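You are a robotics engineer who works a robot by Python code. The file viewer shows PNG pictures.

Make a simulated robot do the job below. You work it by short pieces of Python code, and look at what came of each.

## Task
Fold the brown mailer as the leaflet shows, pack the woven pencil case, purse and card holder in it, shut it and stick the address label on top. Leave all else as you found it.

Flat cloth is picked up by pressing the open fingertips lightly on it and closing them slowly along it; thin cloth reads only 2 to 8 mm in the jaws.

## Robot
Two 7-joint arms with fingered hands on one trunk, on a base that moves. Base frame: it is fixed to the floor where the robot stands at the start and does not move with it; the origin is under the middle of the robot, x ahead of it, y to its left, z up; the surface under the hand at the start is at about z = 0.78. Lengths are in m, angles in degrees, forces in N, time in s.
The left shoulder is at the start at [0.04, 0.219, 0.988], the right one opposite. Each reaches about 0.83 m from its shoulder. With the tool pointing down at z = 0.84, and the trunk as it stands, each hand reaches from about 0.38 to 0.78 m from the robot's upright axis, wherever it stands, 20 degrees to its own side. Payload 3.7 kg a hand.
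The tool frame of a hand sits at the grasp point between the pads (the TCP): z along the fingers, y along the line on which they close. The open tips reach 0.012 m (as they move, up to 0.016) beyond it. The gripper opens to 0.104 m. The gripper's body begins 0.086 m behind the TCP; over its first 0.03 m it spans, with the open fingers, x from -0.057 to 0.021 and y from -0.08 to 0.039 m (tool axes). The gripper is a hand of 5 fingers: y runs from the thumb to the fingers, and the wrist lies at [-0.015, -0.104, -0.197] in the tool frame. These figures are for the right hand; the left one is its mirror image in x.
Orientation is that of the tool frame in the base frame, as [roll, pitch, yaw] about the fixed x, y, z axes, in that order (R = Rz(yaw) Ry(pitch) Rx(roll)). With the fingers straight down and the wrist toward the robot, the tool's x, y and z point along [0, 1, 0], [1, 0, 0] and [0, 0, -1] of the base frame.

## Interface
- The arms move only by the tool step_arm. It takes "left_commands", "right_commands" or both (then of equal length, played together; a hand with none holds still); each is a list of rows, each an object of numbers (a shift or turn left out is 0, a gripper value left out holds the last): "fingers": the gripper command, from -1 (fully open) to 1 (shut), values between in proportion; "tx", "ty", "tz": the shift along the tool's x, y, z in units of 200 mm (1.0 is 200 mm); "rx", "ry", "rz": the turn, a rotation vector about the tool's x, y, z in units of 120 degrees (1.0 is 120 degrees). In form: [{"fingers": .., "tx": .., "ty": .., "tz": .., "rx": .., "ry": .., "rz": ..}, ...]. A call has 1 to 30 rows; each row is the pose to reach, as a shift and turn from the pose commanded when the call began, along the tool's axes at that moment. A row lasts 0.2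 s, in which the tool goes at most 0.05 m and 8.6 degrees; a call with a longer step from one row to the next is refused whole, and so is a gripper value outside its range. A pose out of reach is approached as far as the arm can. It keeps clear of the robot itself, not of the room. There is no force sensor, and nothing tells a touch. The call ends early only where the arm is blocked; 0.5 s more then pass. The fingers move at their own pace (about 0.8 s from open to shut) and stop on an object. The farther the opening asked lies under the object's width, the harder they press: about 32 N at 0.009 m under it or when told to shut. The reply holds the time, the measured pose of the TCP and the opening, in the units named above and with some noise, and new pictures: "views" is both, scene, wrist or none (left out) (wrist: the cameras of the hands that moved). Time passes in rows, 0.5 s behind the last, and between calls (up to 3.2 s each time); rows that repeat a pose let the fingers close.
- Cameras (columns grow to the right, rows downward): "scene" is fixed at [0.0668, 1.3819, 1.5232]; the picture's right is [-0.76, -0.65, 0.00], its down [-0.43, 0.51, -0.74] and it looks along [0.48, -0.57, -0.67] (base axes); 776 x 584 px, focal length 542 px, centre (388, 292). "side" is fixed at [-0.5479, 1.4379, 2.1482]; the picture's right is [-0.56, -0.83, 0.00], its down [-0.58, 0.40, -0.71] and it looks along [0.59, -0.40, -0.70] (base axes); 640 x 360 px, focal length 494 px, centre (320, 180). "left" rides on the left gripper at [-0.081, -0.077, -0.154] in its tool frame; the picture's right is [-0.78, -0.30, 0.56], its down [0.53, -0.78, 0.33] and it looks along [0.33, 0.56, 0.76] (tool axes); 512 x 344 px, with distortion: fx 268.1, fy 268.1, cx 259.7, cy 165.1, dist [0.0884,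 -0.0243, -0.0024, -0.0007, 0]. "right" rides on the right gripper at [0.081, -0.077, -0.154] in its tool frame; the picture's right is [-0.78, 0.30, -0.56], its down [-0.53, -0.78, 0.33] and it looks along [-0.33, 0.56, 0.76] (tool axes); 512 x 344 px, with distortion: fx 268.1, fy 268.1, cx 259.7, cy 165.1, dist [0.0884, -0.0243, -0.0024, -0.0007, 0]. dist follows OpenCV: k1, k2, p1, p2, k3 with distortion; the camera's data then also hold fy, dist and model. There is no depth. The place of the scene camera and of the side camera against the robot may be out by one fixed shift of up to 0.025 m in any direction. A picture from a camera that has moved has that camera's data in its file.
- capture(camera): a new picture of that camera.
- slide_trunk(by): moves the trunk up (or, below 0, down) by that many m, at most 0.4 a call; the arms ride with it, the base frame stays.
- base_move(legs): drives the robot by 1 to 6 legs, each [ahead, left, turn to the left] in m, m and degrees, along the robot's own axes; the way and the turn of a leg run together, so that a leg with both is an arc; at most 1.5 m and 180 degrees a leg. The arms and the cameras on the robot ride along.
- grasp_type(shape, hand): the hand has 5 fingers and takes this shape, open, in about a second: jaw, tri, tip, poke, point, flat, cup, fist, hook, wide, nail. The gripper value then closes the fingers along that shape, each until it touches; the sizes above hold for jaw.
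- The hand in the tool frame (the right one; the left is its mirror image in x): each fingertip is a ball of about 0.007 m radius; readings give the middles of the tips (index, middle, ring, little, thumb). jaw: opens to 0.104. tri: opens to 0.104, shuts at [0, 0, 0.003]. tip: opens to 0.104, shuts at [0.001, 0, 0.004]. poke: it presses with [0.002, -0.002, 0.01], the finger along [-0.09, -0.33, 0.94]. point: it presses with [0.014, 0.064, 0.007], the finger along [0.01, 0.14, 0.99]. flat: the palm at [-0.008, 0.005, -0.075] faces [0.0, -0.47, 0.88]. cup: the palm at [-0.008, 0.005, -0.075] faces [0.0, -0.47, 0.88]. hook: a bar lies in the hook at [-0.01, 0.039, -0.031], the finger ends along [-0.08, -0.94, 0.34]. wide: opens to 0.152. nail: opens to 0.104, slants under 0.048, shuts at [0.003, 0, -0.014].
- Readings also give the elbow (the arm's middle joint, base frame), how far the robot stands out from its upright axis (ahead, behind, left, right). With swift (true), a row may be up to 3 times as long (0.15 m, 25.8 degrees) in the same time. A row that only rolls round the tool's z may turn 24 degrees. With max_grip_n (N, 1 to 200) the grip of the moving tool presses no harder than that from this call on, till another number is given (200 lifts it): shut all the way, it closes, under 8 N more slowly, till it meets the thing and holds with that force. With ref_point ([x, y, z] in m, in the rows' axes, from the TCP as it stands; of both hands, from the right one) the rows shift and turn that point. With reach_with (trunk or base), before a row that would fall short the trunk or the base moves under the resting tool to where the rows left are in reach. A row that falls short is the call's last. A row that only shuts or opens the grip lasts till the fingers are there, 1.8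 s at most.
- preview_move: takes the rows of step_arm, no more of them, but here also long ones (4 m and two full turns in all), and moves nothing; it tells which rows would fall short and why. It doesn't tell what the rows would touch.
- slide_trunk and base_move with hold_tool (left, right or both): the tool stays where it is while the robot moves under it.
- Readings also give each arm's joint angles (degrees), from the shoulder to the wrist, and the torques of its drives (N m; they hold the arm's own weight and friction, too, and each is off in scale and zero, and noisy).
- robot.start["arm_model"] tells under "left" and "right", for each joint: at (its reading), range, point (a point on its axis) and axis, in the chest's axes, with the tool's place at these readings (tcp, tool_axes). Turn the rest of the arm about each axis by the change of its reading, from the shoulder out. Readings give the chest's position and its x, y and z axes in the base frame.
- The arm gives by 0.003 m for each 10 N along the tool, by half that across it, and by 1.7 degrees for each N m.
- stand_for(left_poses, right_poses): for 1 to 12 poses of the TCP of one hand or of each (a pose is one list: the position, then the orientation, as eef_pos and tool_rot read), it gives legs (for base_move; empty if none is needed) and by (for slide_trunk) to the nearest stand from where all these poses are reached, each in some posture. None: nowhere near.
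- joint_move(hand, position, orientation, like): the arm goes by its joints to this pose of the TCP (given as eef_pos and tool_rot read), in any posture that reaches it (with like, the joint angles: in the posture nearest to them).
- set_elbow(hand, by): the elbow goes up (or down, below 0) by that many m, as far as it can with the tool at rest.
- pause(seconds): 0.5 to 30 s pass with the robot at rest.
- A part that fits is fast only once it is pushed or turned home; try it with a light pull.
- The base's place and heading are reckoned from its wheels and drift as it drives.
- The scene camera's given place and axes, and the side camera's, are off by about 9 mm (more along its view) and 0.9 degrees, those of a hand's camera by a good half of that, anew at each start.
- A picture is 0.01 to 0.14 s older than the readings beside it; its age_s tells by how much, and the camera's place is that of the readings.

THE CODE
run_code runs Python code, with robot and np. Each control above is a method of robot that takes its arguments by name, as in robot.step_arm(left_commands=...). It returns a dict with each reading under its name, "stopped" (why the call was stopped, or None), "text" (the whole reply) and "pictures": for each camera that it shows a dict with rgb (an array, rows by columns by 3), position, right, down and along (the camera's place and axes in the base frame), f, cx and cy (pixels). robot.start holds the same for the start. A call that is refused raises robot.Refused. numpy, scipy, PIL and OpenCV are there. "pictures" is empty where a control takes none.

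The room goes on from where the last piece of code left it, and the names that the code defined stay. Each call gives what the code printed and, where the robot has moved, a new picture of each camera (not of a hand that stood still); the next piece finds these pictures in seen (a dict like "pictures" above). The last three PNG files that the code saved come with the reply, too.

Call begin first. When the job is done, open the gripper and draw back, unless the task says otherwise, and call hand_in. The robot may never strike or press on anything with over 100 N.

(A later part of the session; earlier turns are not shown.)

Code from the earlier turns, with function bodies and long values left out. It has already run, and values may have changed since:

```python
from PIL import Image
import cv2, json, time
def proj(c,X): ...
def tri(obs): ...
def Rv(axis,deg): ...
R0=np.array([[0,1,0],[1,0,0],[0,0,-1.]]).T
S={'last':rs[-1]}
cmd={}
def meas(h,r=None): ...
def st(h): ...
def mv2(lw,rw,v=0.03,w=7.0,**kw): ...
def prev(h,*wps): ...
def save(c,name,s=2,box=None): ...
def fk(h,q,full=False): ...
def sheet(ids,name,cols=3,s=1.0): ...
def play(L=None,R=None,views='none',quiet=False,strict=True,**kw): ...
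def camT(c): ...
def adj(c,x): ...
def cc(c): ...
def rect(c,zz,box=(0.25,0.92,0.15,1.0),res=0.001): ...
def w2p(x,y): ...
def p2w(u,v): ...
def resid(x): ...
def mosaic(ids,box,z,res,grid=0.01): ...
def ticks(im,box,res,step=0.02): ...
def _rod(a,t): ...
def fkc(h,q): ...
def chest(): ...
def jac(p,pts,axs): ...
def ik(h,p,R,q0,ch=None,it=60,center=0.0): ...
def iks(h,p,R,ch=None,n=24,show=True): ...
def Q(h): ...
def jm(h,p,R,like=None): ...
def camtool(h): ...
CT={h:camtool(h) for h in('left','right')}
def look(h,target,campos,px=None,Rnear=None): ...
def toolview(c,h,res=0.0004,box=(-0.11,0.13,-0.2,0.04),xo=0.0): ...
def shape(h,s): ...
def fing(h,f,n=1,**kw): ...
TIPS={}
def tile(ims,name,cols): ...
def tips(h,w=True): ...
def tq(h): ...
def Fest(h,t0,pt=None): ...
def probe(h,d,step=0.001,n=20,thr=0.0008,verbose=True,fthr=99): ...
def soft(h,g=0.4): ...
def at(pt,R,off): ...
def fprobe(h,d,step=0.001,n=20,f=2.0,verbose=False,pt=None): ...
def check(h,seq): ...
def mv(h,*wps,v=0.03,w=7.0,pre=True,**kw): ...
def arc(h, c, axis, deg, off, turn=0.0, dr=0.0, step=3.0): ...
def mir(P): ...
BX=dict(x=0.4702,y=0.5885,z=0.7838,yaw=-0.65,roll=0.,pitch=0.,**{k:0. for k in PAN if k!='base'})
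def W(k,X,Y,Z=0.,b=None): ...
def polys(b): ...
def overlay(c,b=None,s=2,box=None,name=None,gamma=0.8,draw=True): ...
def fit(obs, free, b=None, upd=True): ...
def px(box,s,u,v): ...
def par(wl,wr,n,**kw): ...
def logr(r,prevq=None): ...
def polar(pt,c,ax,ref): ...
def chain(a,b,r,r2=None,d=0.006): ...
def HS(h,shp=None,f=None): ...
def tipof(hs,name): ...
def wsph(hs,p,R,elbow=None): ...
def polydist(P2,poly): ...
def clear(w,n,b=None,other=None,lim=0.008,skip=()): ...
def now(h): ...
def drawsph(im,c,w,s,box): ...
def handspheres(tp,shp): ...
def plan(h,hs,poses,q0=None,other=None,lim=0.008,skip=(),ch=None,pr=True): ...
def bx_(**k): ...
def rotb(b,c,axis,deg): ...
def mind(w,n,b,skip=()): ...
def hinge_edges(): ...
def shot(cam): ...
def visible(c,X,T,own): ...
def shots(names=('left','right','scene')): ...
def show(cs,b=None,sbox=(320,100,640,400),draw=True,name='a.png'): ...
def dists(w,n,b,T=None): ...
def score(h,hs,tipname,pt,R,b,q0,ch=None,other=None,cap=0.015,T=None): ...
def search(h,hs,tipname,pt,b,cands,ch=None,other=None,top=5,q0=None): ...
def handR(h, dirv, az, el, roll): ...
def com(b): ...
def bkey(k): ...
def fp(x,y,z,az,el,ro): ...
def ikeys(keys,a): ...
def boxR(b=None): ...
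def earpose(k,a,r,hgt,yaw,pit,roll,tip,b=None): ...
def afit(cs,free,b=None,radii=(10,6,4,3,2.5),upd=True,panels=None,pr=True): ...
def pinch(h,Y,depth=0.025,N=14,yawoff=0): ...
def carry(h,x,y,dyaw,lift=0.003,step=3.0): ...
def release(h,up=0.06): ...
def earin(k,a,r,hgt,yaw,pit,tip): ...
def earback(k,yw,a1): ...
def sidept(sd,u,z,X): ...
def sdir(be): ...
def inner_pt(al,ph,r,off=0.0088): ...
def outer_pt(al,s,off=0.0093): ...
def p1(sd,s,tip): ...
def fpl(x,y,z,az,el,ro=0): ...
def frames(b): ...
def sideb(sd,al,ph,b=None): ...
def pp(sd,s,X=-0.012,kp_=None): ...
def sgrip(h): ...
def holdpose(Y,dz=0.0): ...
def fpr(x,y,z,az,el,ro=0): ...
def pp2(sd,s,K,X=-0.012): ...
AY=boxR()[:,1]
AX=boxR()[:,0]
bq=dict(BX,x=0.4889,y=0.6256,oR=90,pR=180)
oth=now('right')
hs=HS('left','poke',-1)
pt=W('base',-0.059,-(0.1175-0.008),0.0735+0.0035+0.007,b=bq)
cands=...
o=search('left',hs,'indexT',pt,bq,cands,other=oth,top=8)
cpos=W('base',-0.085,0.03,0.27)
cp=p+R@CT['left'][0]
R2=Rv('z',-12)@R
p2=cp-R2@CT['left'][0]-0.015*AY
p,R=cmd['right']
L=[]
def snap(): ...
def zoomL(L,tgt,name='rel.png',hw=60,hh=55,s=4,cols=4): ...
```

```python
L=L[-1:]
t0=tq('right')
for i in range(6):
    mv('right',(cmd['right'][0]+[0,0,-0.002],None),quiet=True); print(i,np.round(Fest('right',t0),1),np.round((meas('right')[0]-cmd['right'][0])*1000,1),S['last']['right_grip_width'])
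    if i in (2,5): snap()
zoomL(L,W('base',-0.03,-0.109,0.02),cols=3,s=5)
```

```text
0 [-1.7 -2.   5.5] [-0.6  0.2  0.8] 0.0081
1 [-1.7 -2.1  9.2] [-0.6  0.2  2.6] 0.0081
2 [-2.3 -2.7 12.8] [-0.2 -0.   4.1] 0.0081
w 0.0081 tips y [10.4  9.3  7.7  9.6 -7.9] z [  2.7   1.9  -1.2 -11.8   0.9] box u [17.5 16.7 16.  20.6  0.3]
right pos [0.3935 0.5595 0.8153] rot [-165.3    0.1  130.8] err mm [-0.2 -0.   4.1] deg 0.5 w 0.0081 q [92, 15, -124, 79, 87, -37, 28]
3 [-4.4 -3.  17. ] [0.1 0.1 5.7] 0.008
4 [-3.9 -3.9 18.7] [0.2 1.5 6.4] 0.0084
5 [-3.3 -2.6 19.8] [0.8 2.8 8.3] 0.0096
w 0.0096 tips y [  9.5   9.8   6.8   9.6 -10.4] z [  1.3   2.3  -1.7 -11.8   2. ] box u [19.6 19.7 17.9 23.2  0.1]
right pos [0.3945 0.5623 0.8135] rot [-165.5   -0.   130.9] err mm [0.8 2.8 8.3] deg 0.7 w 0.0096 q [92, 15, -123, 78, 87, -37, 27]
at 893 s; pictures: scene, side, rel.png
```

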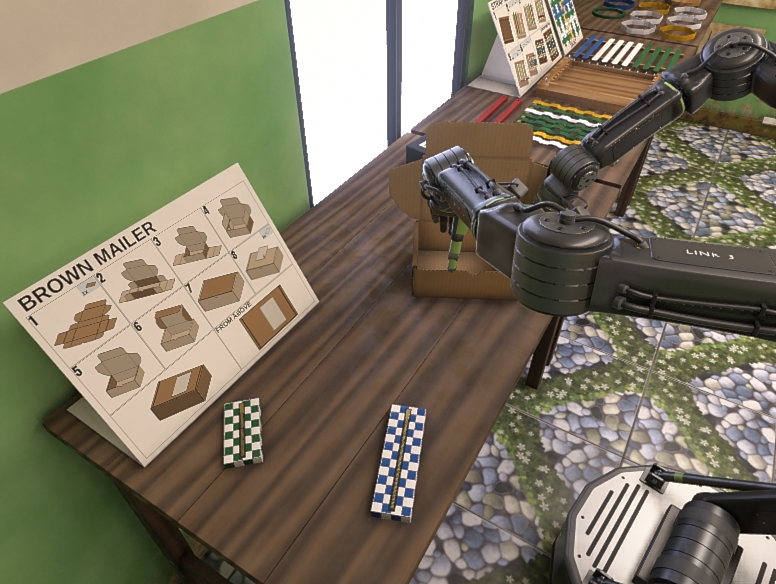

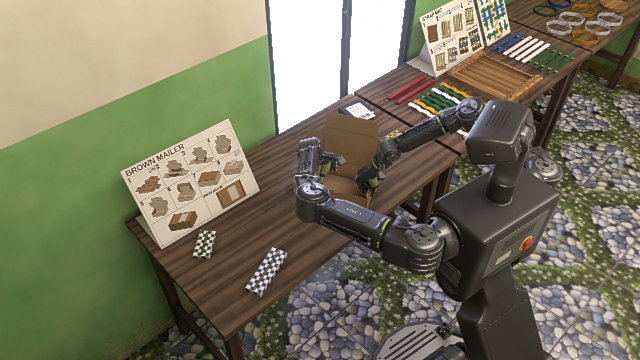

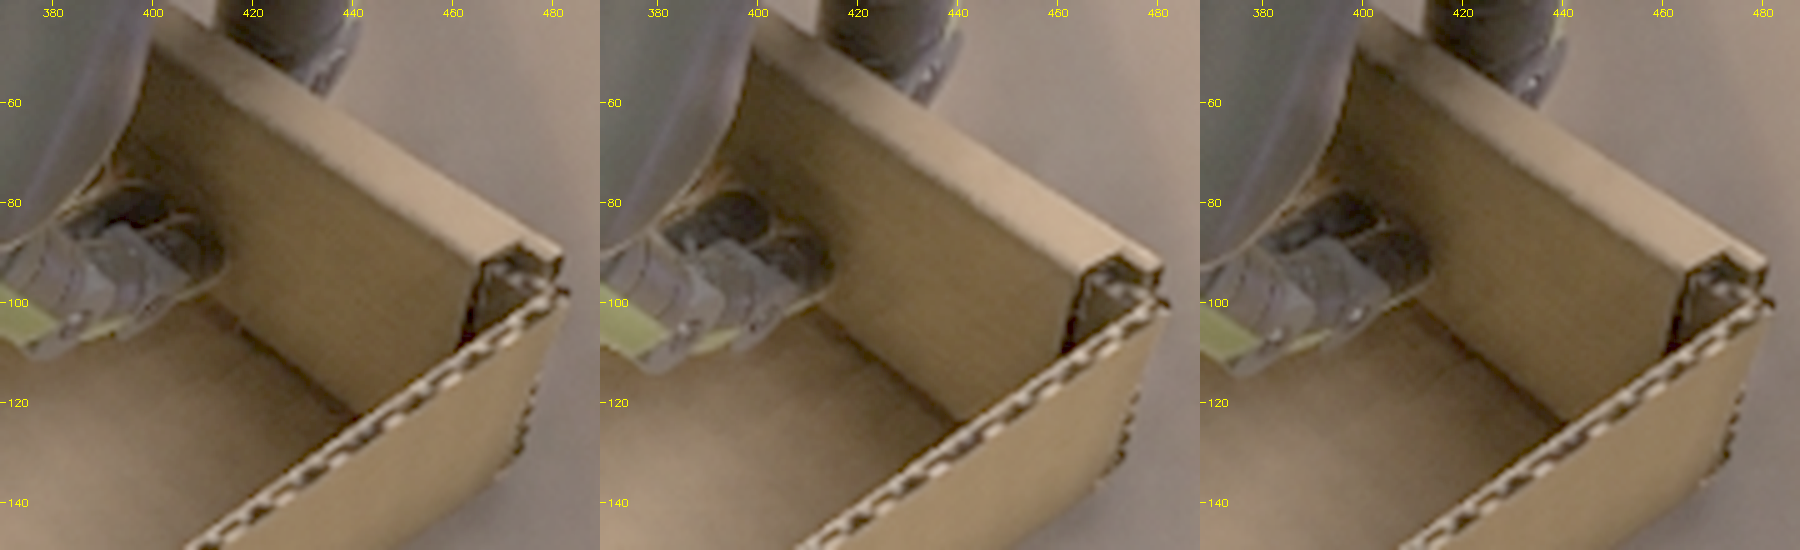

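```python
cs=shots()
b=afit(cs,['x','y','yaw'],b=dict(BX,x=0.486,y=0.618,yaw=-54,oR=90,pR=180),radii=(10,6,4,3),upd=True)
b=afit(cs,['x','y','yaw','F','B','lid','z','roll'],radii=(4,3,2.5),upd=False,panels=['base','F','B','lid','tuck','wL','wR','oL'])
show(cs,b)
c=cc(cs[0]); im=overlay(cs[0],s=9,box=(385,60,505,150),draw=False,gamma=0.45)
for poly,col in [([(-0.0238,-0.1068),(-0.0545,-0.1068),(-0.0545,-0.1112),(-0.0238,-0.1112)],(0,255,255)),([(0,-0.1175),(-0.0733,-0.1175),(-0.0733,-0.05)],(255,0,255))]:
    P=np.array([W('base',x,y,0,b) for x,y in poly]); uv=((proj(c,P)+0.5-[385,60])*9).astype(int)
    for a in uv: cv2.circle(im,tuple(a.tolist()),3,col,-1)
Image.fromarray(im).save('z.png')
```

```text
{'x': 0.4923, 'y': 0.6161, 'yaw': -53.2} med 0.71 n 325
{'x': 0.4919, 'y': 0.615, 'yaw': -53.1, 'F': 85.6, 'B': 84.7, 'lid': 0.1, 'z': 0.7832, 'roll': -0.2} med 0.48 n 228
at 895 s; pictures: a.png, z.png
```

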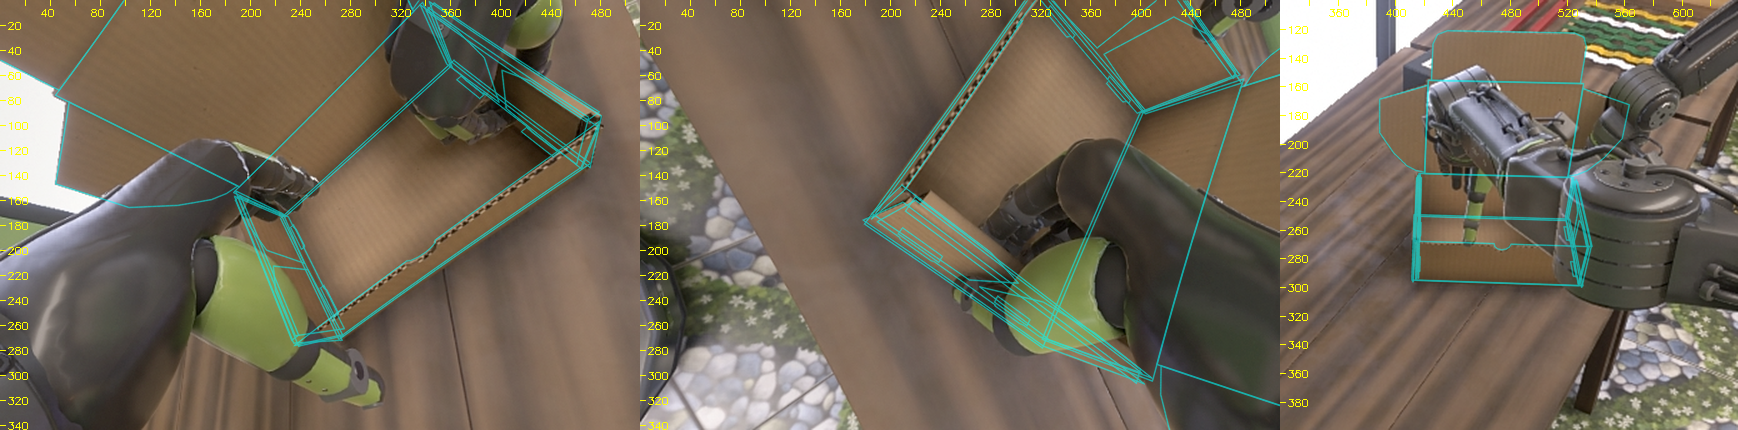

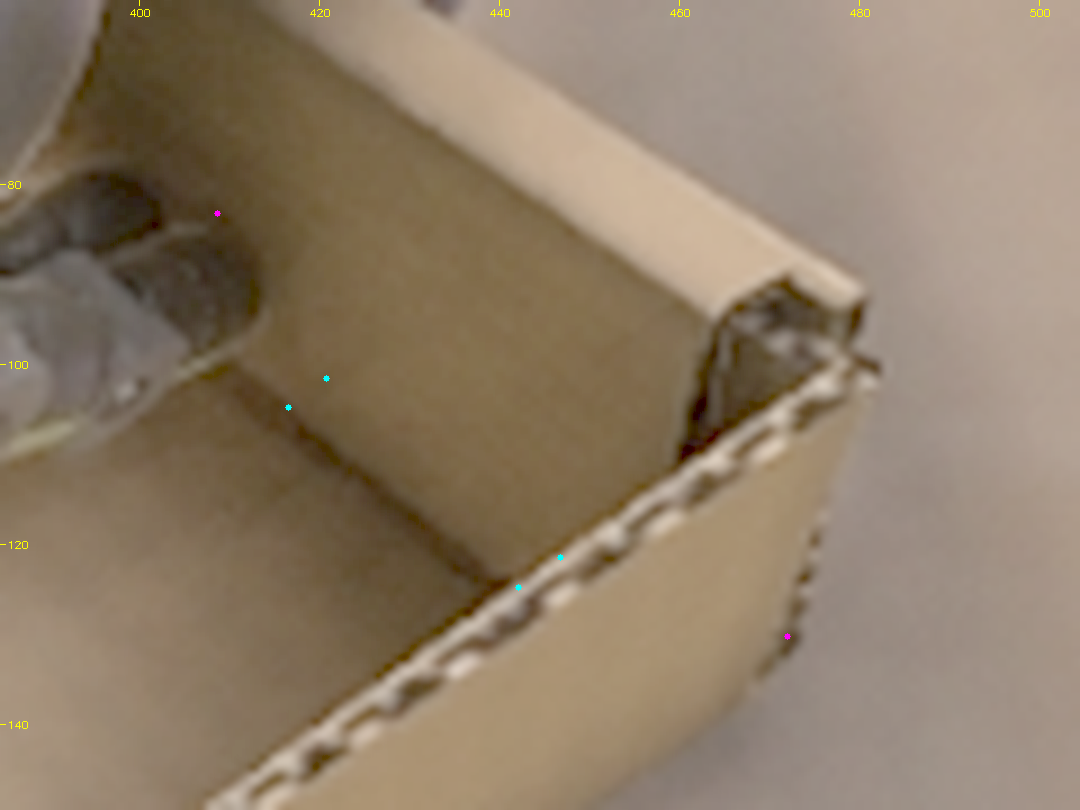

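```python
csq=cs; bsq=b
Image.fromarray(np.hstack([overlay(cs[1],s=12,box=(195,135,255,190),draw=False,gamma=0.6),overlay(cs[0],s=12,box=(440,70,500,125),draw=False,gamma=0.5)])).save('z.png')
L=[]
mv('right',(cmd['right'][0]+[0,0,0.004],None),quiet=True)
for f in (0.8,0.7,0.6,0.5):
    fing('right',f,3); snap()
zoomL(L,W('base',-0.03,-0.109,0.02),cols=4,s=4)
```

```text
w 0.0129 tips y [12.4 11.6  9.2 11.  -9.7] z [  3.1   3.   -0.2 -13.    1.5] box u [13.2 13.6 13.2 19.5 -7.3]
right pos [0.3918 0.5583 0.8068] rot [-164.8    0.1  130.9] err mm [-1.9 -1.2 -2.4] deg 0.1 w 0.0129 q [91, 15, -124, 79, 87, -38, 28]
w 0.0171 tips y [ 14.4  13.1  11.7  13.2 -12.2] z [  2.9   3.7  -0.3 -12.7   3. ] box u [16.6 16.3 17.3 23.  -8.7]
right pos [0.3923 0.5601 0.807 ] rot [-164.8   -0.2  130.8] err mm [-1.4  0.6 -2.2] deg 0.2 w 0.0171 q [91, 15, -124, 79, 87, -37, 28]
w 0.0223 tips y [ 16.5  15.7  14.2  14.9 -13.6] z [  3.6   2.4  -0.2 -11.6   1.8] box u [18.6 19.3 19.8 24.4 -9.4]
right pos [0.3925 0.5602 0.8072] rot [-164.8   -0.2  130.8] err mm [-1.2  0.7 -2. ] deg 0.2 w 0.0223 q [91, 15, -124, 79, 87, -37, 28]
w 0.028 tips y [ 22.1  21.4  21.2  22.5 -21.4] z [  4.3   3.9  -0.3 -11.6   3.2] box u [ 23.8  24.4  26.4  31.7 -17.4]
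right pos [0.3924 0.5602 0.8072] rot [-164.8   -0.2  130.8] err mm [-1.3  0.7 -2. ] deg 0.2 w 0.028 q [91, 15, -124, 79, 87, -37, 28]
at 902 s; pictures: scene, right, side, z.png, rel.png
```

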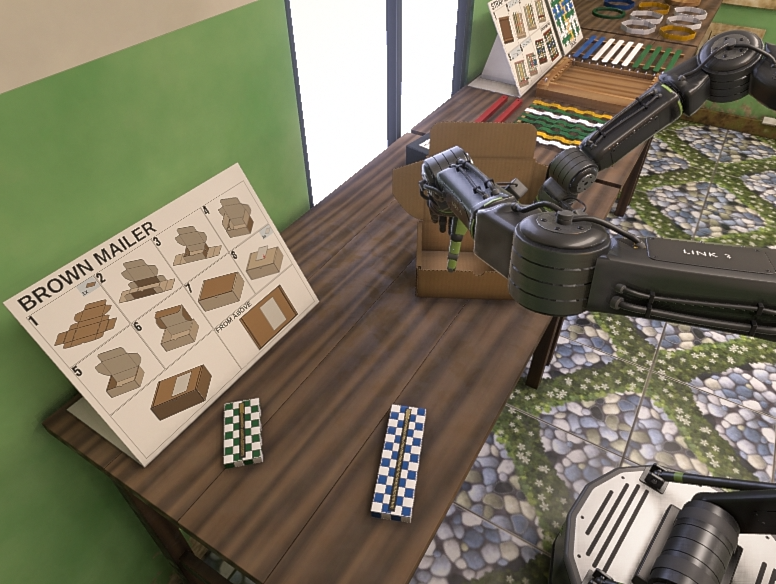

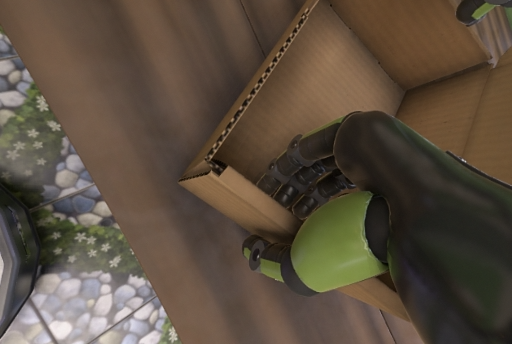

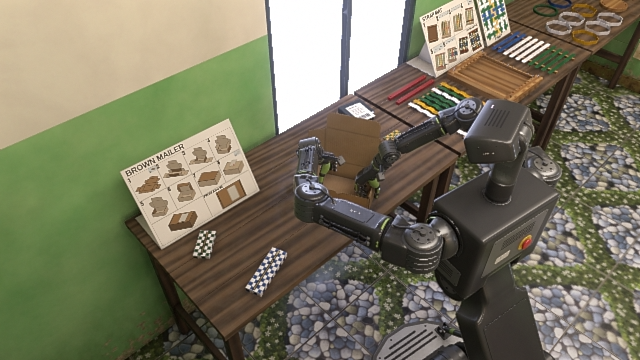

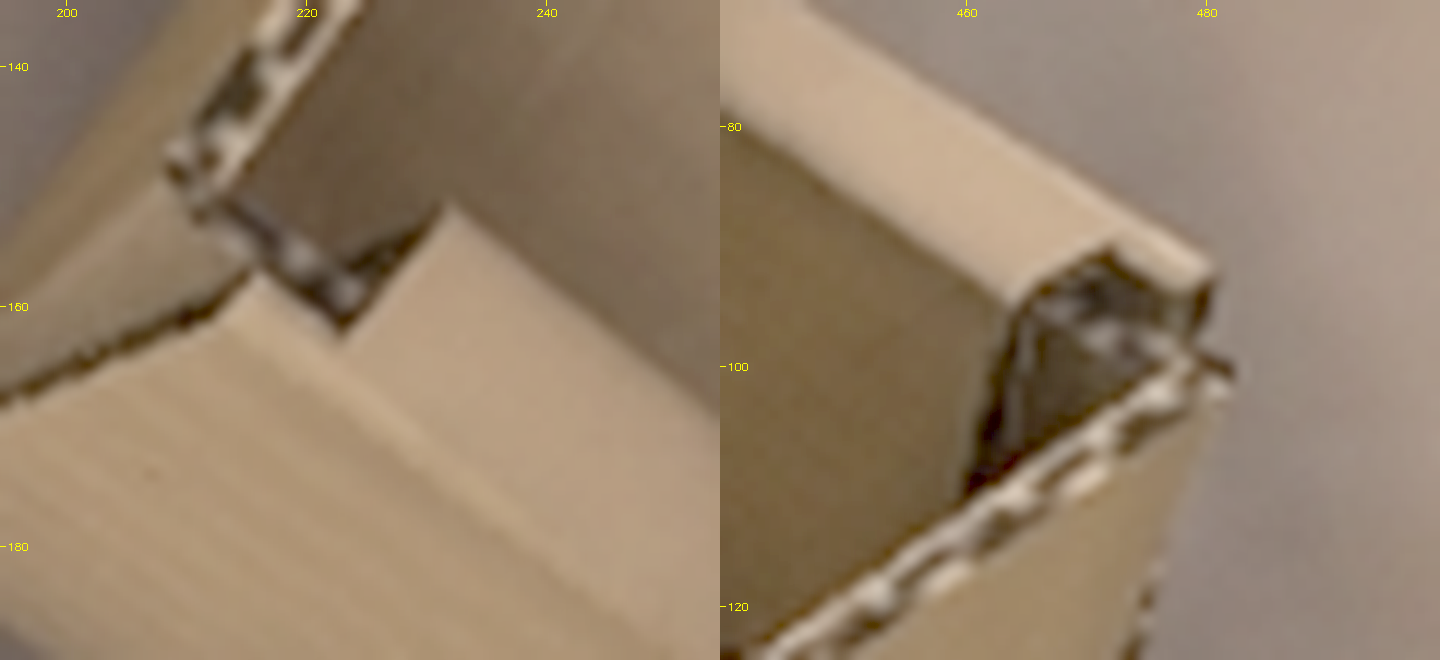

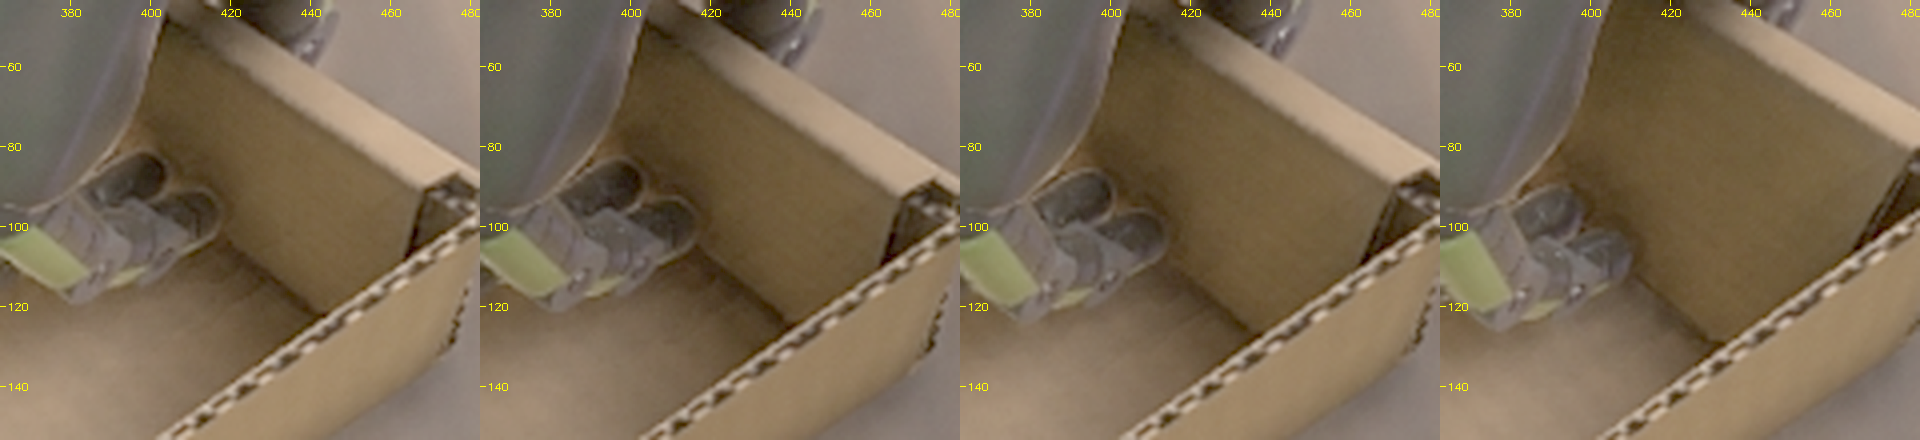

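```python
cl,cr=cc(csq[0]),cc(csq[1]); Rb,tb_=frames(bsq)['base']
def tobox(P): l=(np.array(P)-tb_)@Rb; return np.round([l[0]*1000,(0.1175+l[1])*1000,l[2]*1000],1)
for nm,a,b_ in [('spine inner',(463.8,94.5),(231.8,151.3)),('spine outer',(472,89.7),(223,163.5)),('outer top out',(480.5,92),(212.5,161)),('outer top in',(478,94),(216,157)),('front corner',(482,101.5),(208.5,147.5))]:
    r=tri([(cl,*a),(cr,*b_)]) if True else None
    P=r[0] if isinstance(r,tuple) else r
    print(nm,tobox(P), np.round(proj(cl,P)-a,1),np.round(proj(cr,P)-b_,1))
```

```text
spine inner [-70.9  10.1  77.3] [-0.9 -0.5] [-1.2 -0.5]
spine outer [-70.3   3.9  73.7] [-0.8 -0.4] [-1.1 -0.5]
outer top out [-74.7   2.1  72.9] [-0.7 -0.3] [-0.9 -0.3]
outer top in [-74.9   4.3  74. ] [-1.1 -0.5] [-1.4 -0.6]
front corner [-80.    6.1  72.8] [-1.1 -0.5] [-1.4 -0.6]
at 902 s; pictures: none, as the robot has not moved
```

```python
p,R=cmd['right']; fing('right',0.62,3); soft('right',0.6); mv('right',(cmd['right'][0]+[0,0,0.004],None),quiet=True)
cs=shots(); b=afit(cs,['x','y','yaw'],b=dict(BX,oR=89,pR=176,x=0.489,y=0.614),radii=(8,5,3),panels=['base','F','B','lid','tuck','wL','wR','oL']); show(cs,BX); sgrip('right'); st('right')
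Rb,tb_=frames(BX)['base']; print([tobox(t) for t in tips('right')])
hs=HS('left','poke',-1); oth=now('right')
pt=W('base',-0.060,-(0.1175-0.006),0.0735+0.0045+0.007)
cands=[((az,pi,ro),Rv('z',az)@Rv('y',-pi)@Rv('x',ro)@R0) for az in range(-70,1,10) for pi in (35,45,55,65) for ro in (-30,-20,-10,0,10,20)]
o=search('left',hs,'indexT',pt,BX,cands,other=oth,top=12)
for r in o[:12]:
    az,pi,ro=r[1]; R=Rv('z',az)@Rv('y',-pi)@Rv('x',ro)@R0; print(r[1],'finger dir in box',np.round(boxR().T@R@[0.09,-0.33,0.94],2))
```

```text
{'x': 0.4913, 'y': 0.6146, 'yaw': -52.3} med 0.41 n 193
w 0.0138 tips y [ 13.7  12.9  10.   11.9 -14. ] z [  2.9   3.2   0.9 -11.9   2.6] box u [18.4 18.5 17.3 23.2 -7.9]
right pos [0.3933 0.5596 0.8093] rot [-164.8   -0.1  130.9] err mm [ 0.4 -0.2 -2.6] deg 0.1 w 0.0138 q [92, 15, -123, 79, 87, -38, 27]
[array([-23.5,  18.4,  19.1]), array([-5.9, 18.5, 19. ]), array([10.7, 17.3, 22. ]), array([24.5, 23.2, 33.8]), array([-15.9,  -7.9,  26.7])]
  1.50 (-20, 65, -20) (np.str_('thumb2'), 'F', 11) 47 [8, 24, -42, 95, 37, 18, -6] 0.0
  1.50 (-10, 65, -30) (np.str_('thumb2'), 'F', 11) 50 [20, 32, -63, 94, 70, 34, -25] 0.0
  1.50 (-10, 65, -20) (np.str_('thumb2'), 'oR', 13) 25 [-6, 2, -20, 98, -23, 13, 32] 0.0
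  1.50 (-70, 65, 20) (np.str_('thumb2'), 'F', 9) 53 [47, 39, -94, 90, 65, 43, -19] 0.0
  1.50 (-20, 65, -30) (np.str_('thumb2'), 'F', 9) 53 [45, 37, -94, 90, 77, 48, -12] 0.0
  1.50 (-60, 65, 10) (np.str_('thumb2'), 'F', 10) 52 [48, 39, -95, 91, 70, 43, -19] 0.0
  1.50 (-30, 65, -20) (np.str_('thumb2'), 'F', 10) 52 [46, 38, -95, 91, 77, 46, -15] 0.0
  1.50 (-50, 65, 0) (np.str_('thumb2'), 'F', 10) 52 [48, 39, -95, 92, 74, 43, -19] 0.0
  1.50 (-40, 65, -10) (np.str_('thumb2'), 'F', 10) 52 [47, 39, -95, 92, 76, 44, -17] 0.0
  1.50 (-30, 65, -10) ('other', 24) 47 [7, 24, -40, 96, 28, 16, -1] 0.0
  1.49 (-60, 65, 20) ('other', 24) 49 [12, 28, -46, 95, 27, 20, -7] 0.0
  1.48 (-40, 65, 0) ('other', 24) 48 [8, 25, -41, 96, 25, 16, -1] 0.0
(-20, 65, -20) finger dir in box [ 0.71  0.17 -0.69]
(-10, 65, -30) finger dir in box [ 0.74  0.14 -0.66]
(-10, 65, -20) finger dir in box [ 0.67  0.29 -0.69]
(-70, 65, 20) finger dir in box [ 0.73  0.19 -0.66]
(-20, 65, -30) finger dir in box [ 0.75  0.01 -0.66]
(-60, 65, 10) finger dir in box [ 0.71  0.16 -0.68]
(-30, 65, -20) finger dir in box [ 0.73  0.04 -0.69]
(-50, 65, 0) finger dir in box [ 0.71  0.12 -0.7 ]
(-40, 65, -10) finger dir in box [ 0.71  0.08 -0.7 ]
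(-30, 65, -10) finger dir in box [ 0.69  0.2  -0.7 ]
(-60, 65, 20) finger dir in box [ 0.68  0.32 -0.66]
(-40, 65, 0) finger dir in box [ 0.68  0.24 -0.7 ]
at 906 s; pictures: scene, right, side, a.png
```

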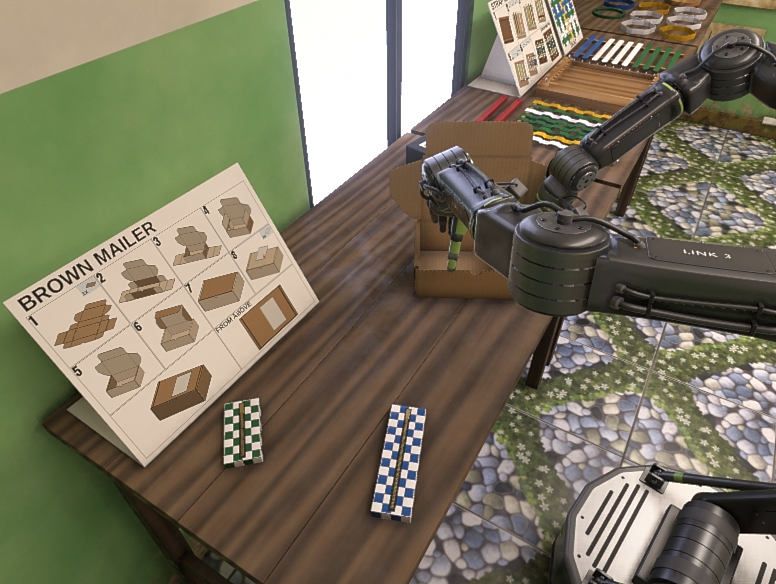

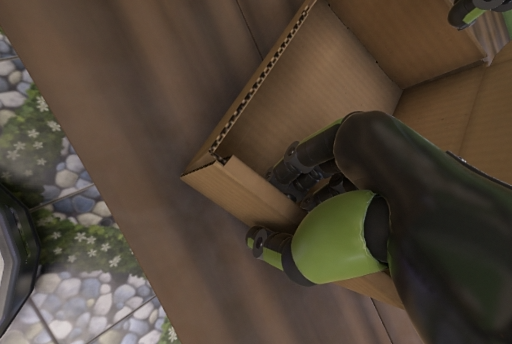

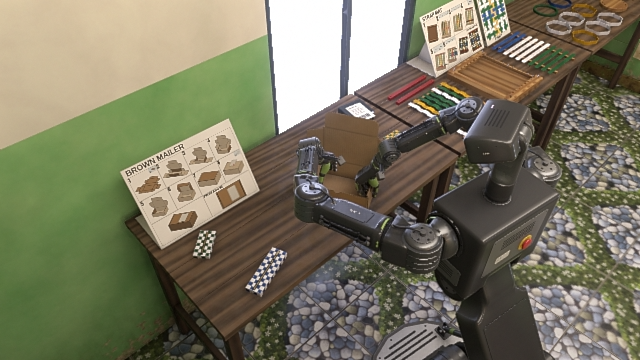

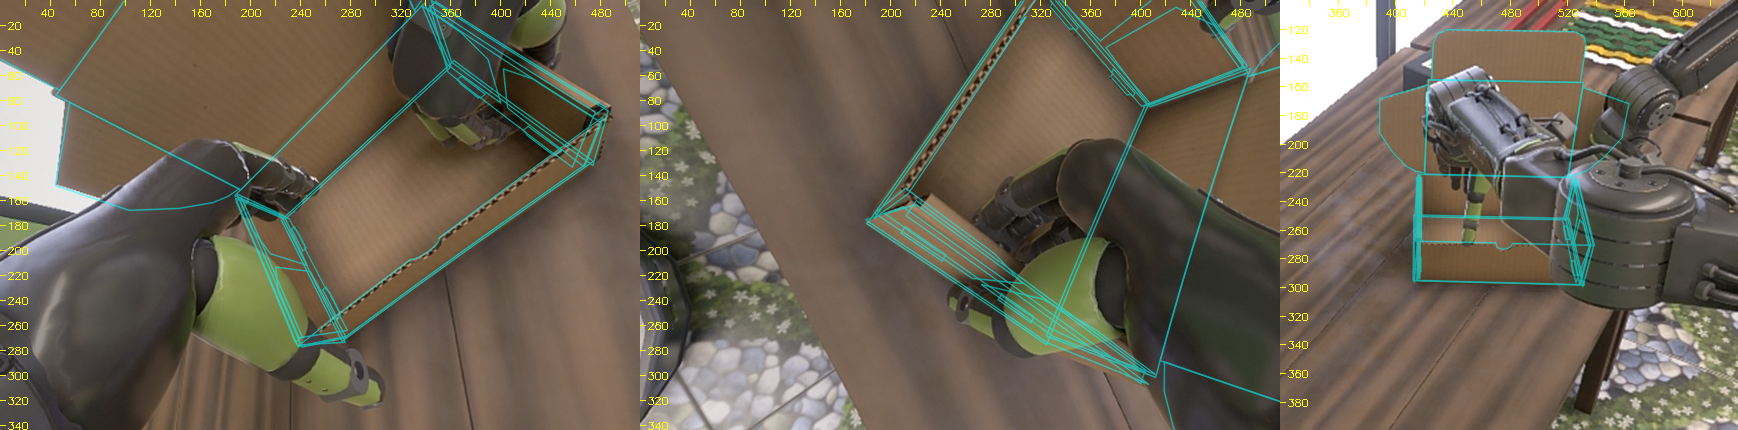

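```python
Rp=Rv('z',-35)@Rv('y',-58)@Rv('x',-10)@R0
tp=tipof(hs,'indexT'); pp0=at(pt,Rp,tp); fd=Rp@np.array([0.09,-0.33,0.94]); print(boxR().T@fd)
way=[(np.array([0.40,0.72,0.94]),Rv('z',-50)@Rv('y',-20)@R0),(pp0-0.06*AX+0.04*AY+[0,0,0.05],Rp),(pp0-0.03*AX+[0,0,0.025],Rp),(pp0+[0,0,0.008],Rp)]
plan('left',hs,way+[(pp0,Rp)],other=oth,lim=0.012)
mv('left',way[0],v=0.03,w=6); shape('left','poke'); S['last']=robot.pause(seconds=1.0)
print(tips('left',False)); hs=HS('left'); tp=tipof(hs,'indexT'); pp0=at(pt,Rp,tp)
mv('left',way[1],(pp0-0.03*AX+[0,0,0.025],Rp),v=0.02,w=6)
cs=shots(); show(cs,BX,draw=False)
```

```text
[ 0.6174  0.1141 -0.7787]
0 [0.4  0.72 0.94] ik ok m38 [73, 57, -85, 106, 78, -26, 0] {}
1 [0.358 0.669 0.921] ik ok m34 [11, 43, -39, 110, 31, 6, 14] {}
2 [0.347 0.62  0.896] ik ok m36 [8, 33, -39, 108, 28, 4, 8] {}
3 [0.366 0.598 0.879] ik ok m43 [12, 29, -43, 101, 27, 5, 8] {'other thumb1:index2': 21}
4 [0.366 0.598 0.871] ik ok m45 [12, 29, -43, 99, 27, 7, 8] {'eFR:indexT': 6, 'eFR:index3': 11, 'oR:indexT': 7, 'oR:index3': 12, 'sR:indexT': 4, 'sR:index3': 9, 'iR:indexT': 6, 'iR:index3': 11, 'other palm:middle1': 23}
left pos [0.4015 0.72   0.9383] rot [160.1   0.   40.3] err mm [ 1.5  0.  -1.7] deg 0.3 w 0.096 q [87, 56, -103, 106, 78, -18, 7]
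[[-0.0018  0.0008  0.0031]
 [ 0.0091 -0.0042 -0.0467]
 [ 0.0249 -0.0066 -0.0545]
 [ 0.0373 -0.0089 -0.0617]
 [-0.0073 -0.0027 -0.0414]]
left pos [0.3476 0.6207 0.8945] rot [121.7   5.4  46.3] err mm [ 1.7  0.7 -0.1] deg 0.3 w 0.0003 q [8, 32, -38, 107, 11, 3, 24]
at 915 s; pictures: scene, left, side, a.png
```

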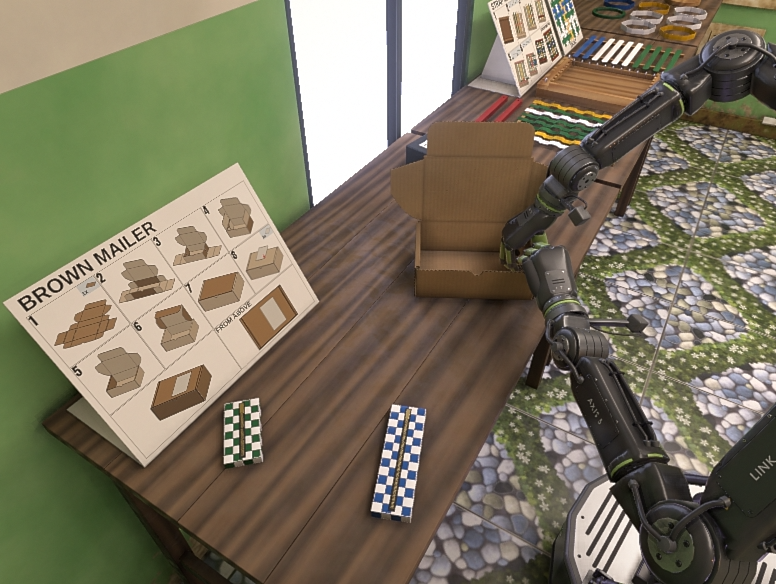

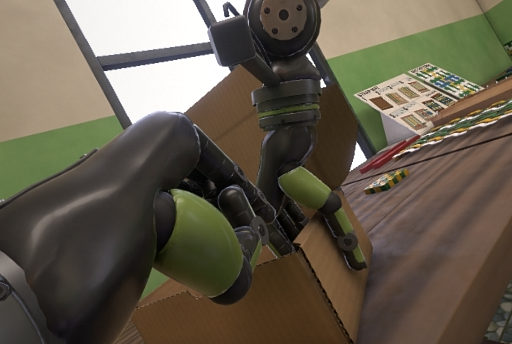

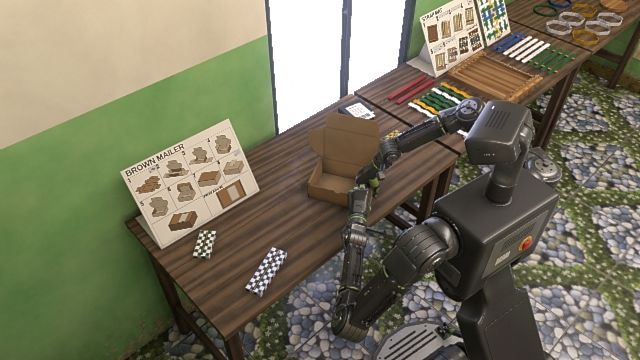

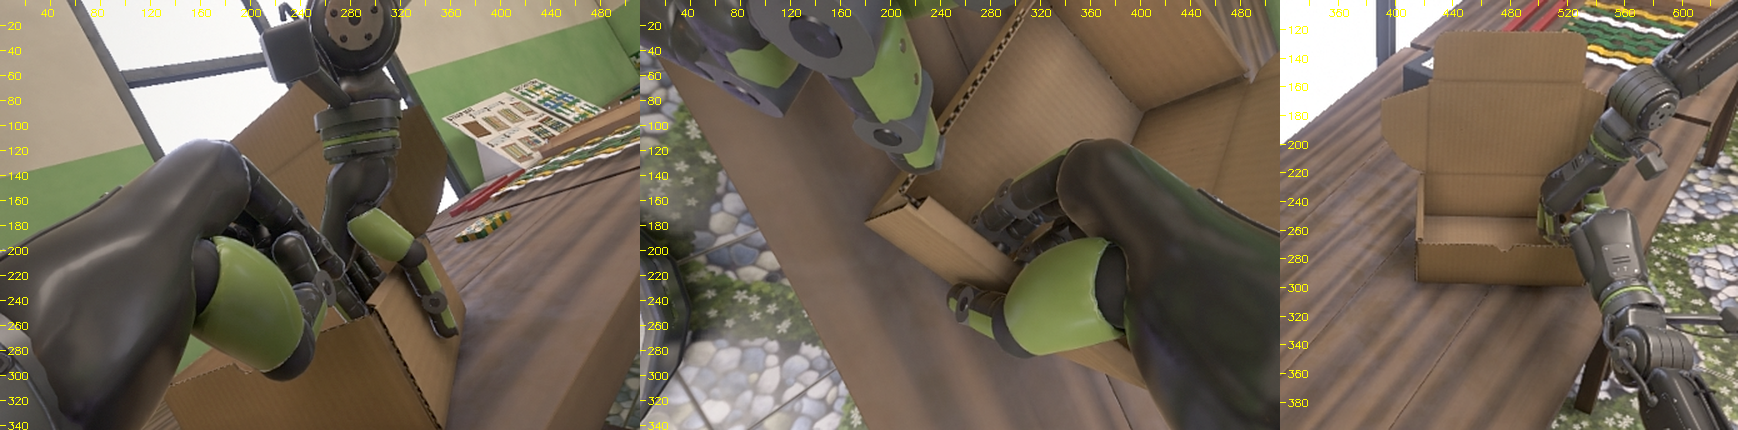

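```python
c0=cs
mv('left',(pp0+[0,0,0.008],Rp),v=0.012); soft('left'); 
cs=shots(); print(tobox(tips('left')[0]))
def zoom2(cs,tgt,hw=40,hh=35,s=7): 
    ims=[]
    for c in cs[:2]:
        u,v=proj(cc(c),tgt).astype(int); u=int(np.clip(u,hw,512-hw)); v=int(np.clip(v,hh,344-hh)); ims.append(overlay(c,s=s,box=(u-hw,v-hh,u+hw,v+hh),draw=False,gamma=0.6))
    return ims
tg=W('base',-0.068,-0.113,0.074)
tile(zoom2(c0,tg)+zoom2(cs,tg),'z.png',2)
```

```text
left pos [0.3665 0.5965 0.8775] rot [121.6   5.3  46.4] err mm [ 1.  -0.8 -0.1] deg 0.1 w 0.0003 q [12, 28, -41, 101, 10, 5, 23]
[-58.8   6.3  92.7]
at 916 s; pictures: scene, left, side, z.png
```

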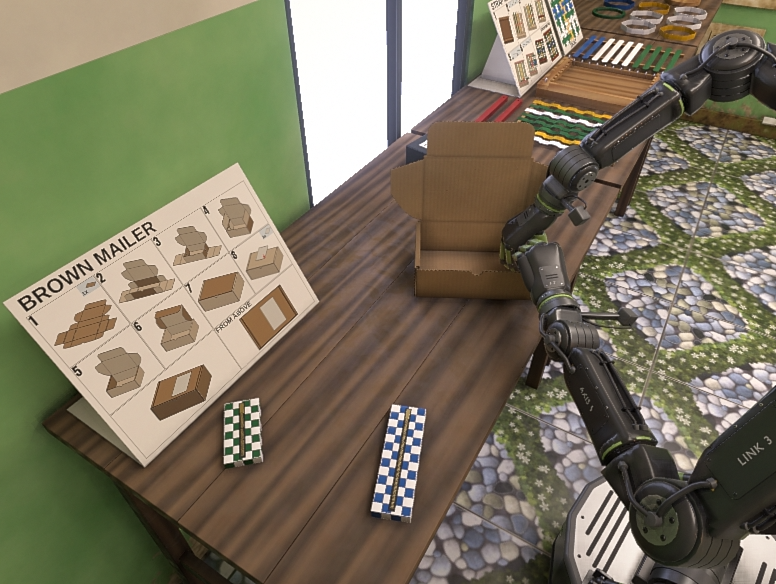

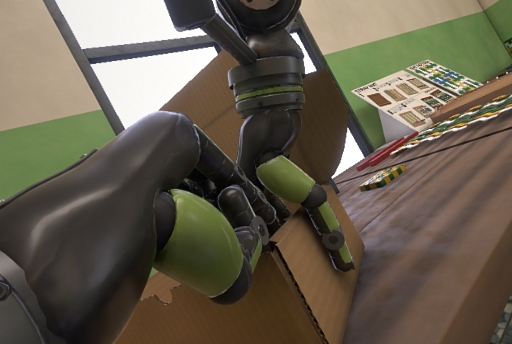

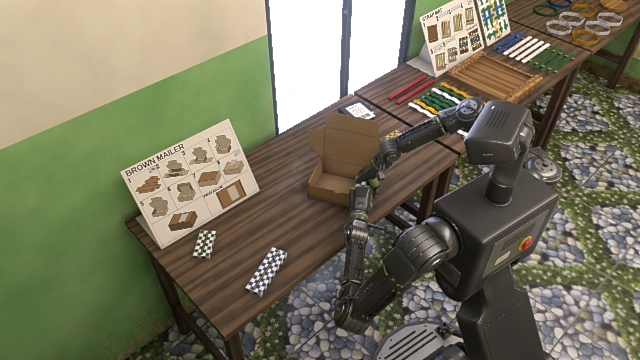

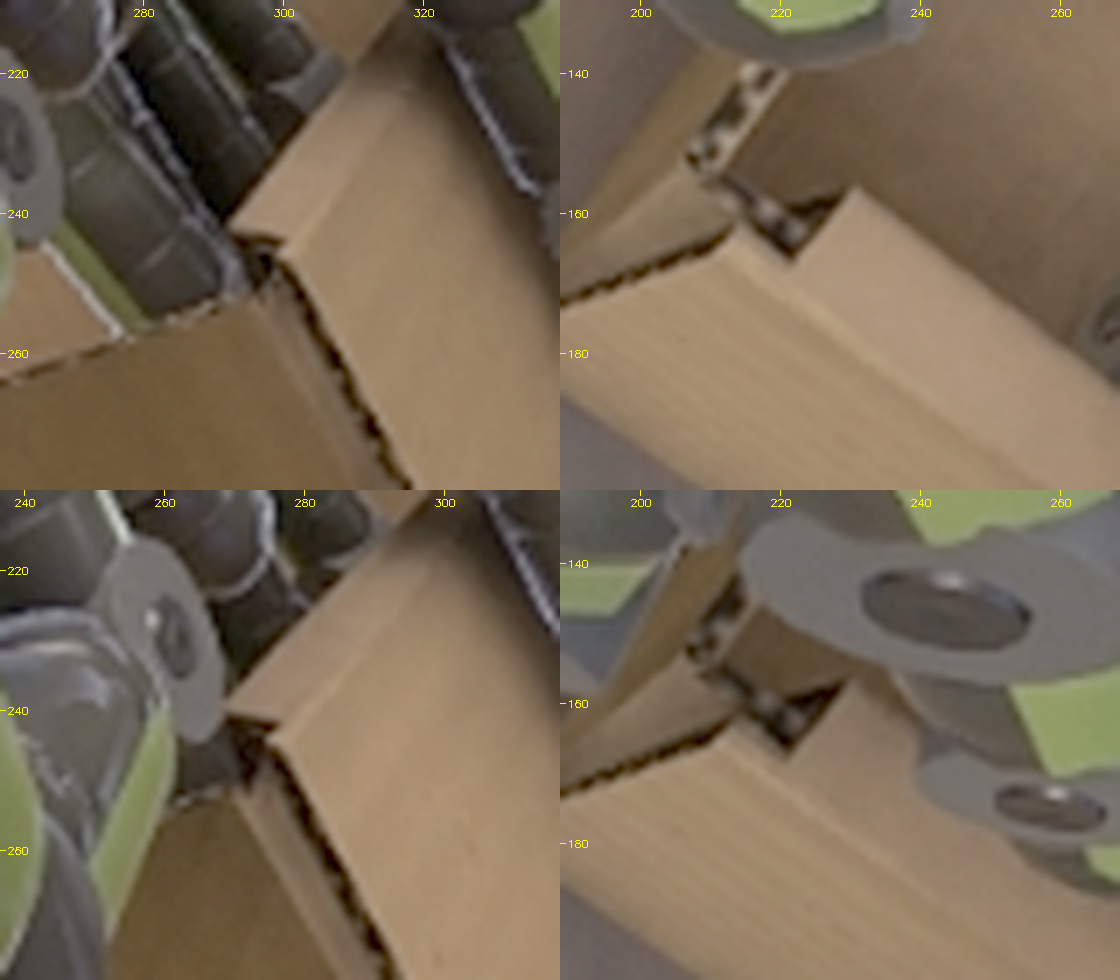

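```python
AX=boxR()[:,0]; AY=boxR()[:,1]
mv('left',(cmd['left'][0]+0.001*AY+0.002*AX,None),quiet=True)
fprobe('left',[0,0,-1],0.0015,14,12,pt=0); print(tobox(tips('left')[0]))
c1=shots(); sgrip('right'); st('left')
tile(zoom2(cs,tg)+zoom2(c1,tg),'z.png',2)
```

```text
left no touch [0.4, 0.2, 0.3, 0.9, 1.7, 3.4, 2.9, 3.2, 2.2, 1.9, 0.2, 0.8, 1.5, 0.6]
[-57.7   7.8  67.5]
w 0.0141 tips y [ 14.8  12.7  11.4  11.9 -16.9] z [  3.5   3.5   0.6 -11.9   2.7] box u [ 17.9  16.9  17.4  21.8 -12.1]
left pos [0.3683 0.5973 0.8515] rot [121.7   5.3  46.5] err mm [ 0.4  1.3 -2. ] deg 0.1 w 0.0003 q [12, 26, -42, 95, 10, 9, 23]
at 926 s; pictures: scene, left, side, z.png
```

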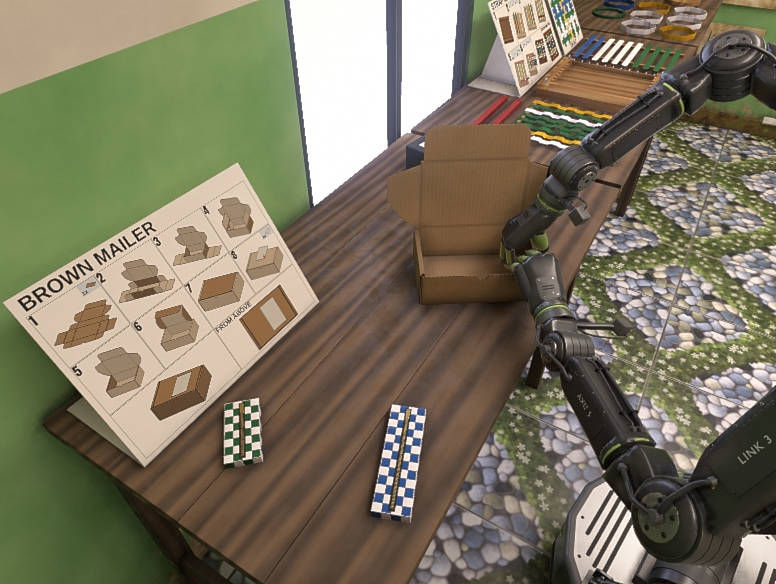

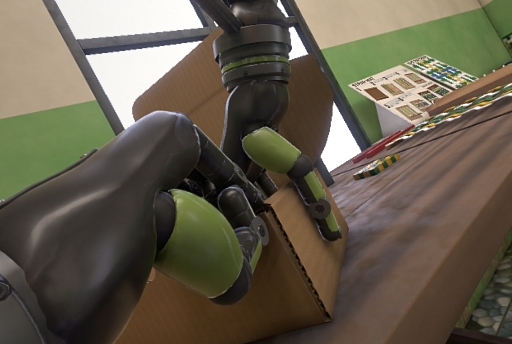

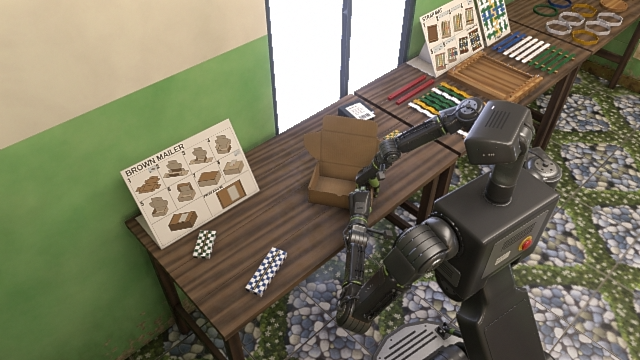

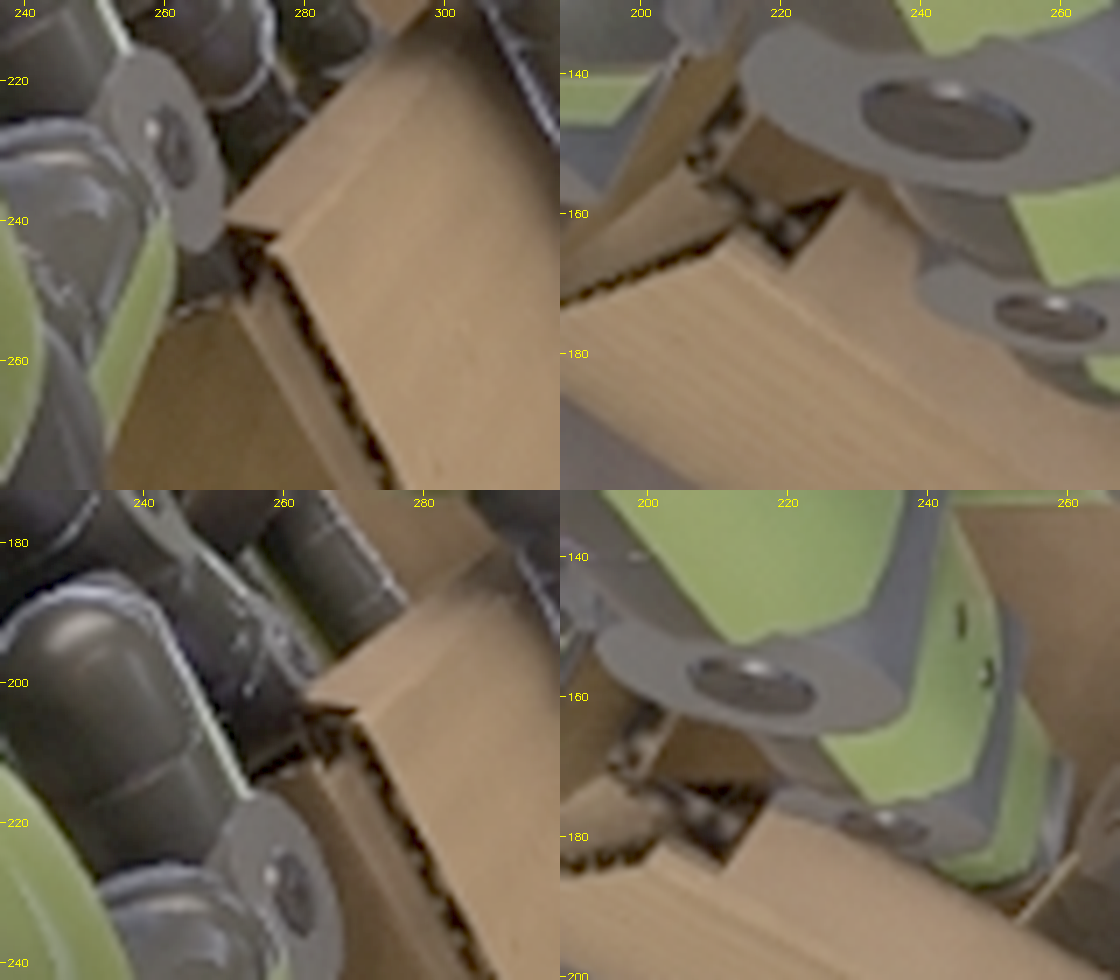

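```python
mv('left',(cmd['left'][0]+0.002*AY+[0,0,0.012],None),(cmd['left'][0]+[0,0,0.030],None),v=0.006,quiet=True)
mv('left',(cmd['left'][0]-0.012*AX+0.004*AY+[0,0,0.002],None),v=0.006,quiet=True)
fing('right',0.8,2); sgrip('right')
cs=shots(); b=afit(cs,['x','y','yaw'],b=dict(BX,x=0.484,y=0.622,yaw=-48),radii=(10,6,4,3),panels=['base','F','B','lid','tuck','wL','wR','oL']); show(cs,BX)
tg=W('base',-0.068,-0.113,0.074); tile(zoom2(cs,tg,s=10),'z.png',2)
Rb,tb_=frames(BX)['base']; print(tobox(tips('left')[0]))
```

```text
w 0.0115 tips y [ 10.7  10.6  10.1  10.2 -11.2] z [  3.    3.3  -0.5 -11.4   1.5] box u [14.4 15.1 16.6 20.3 -6. ]
{'x': 0.4866, 'y': 0.6221, 'yaw': -48.8} med 0.32 n 184
[-67.8  13.3  98.8]
at 929 s; pictures: scene, left, side, a.png, z.png
```

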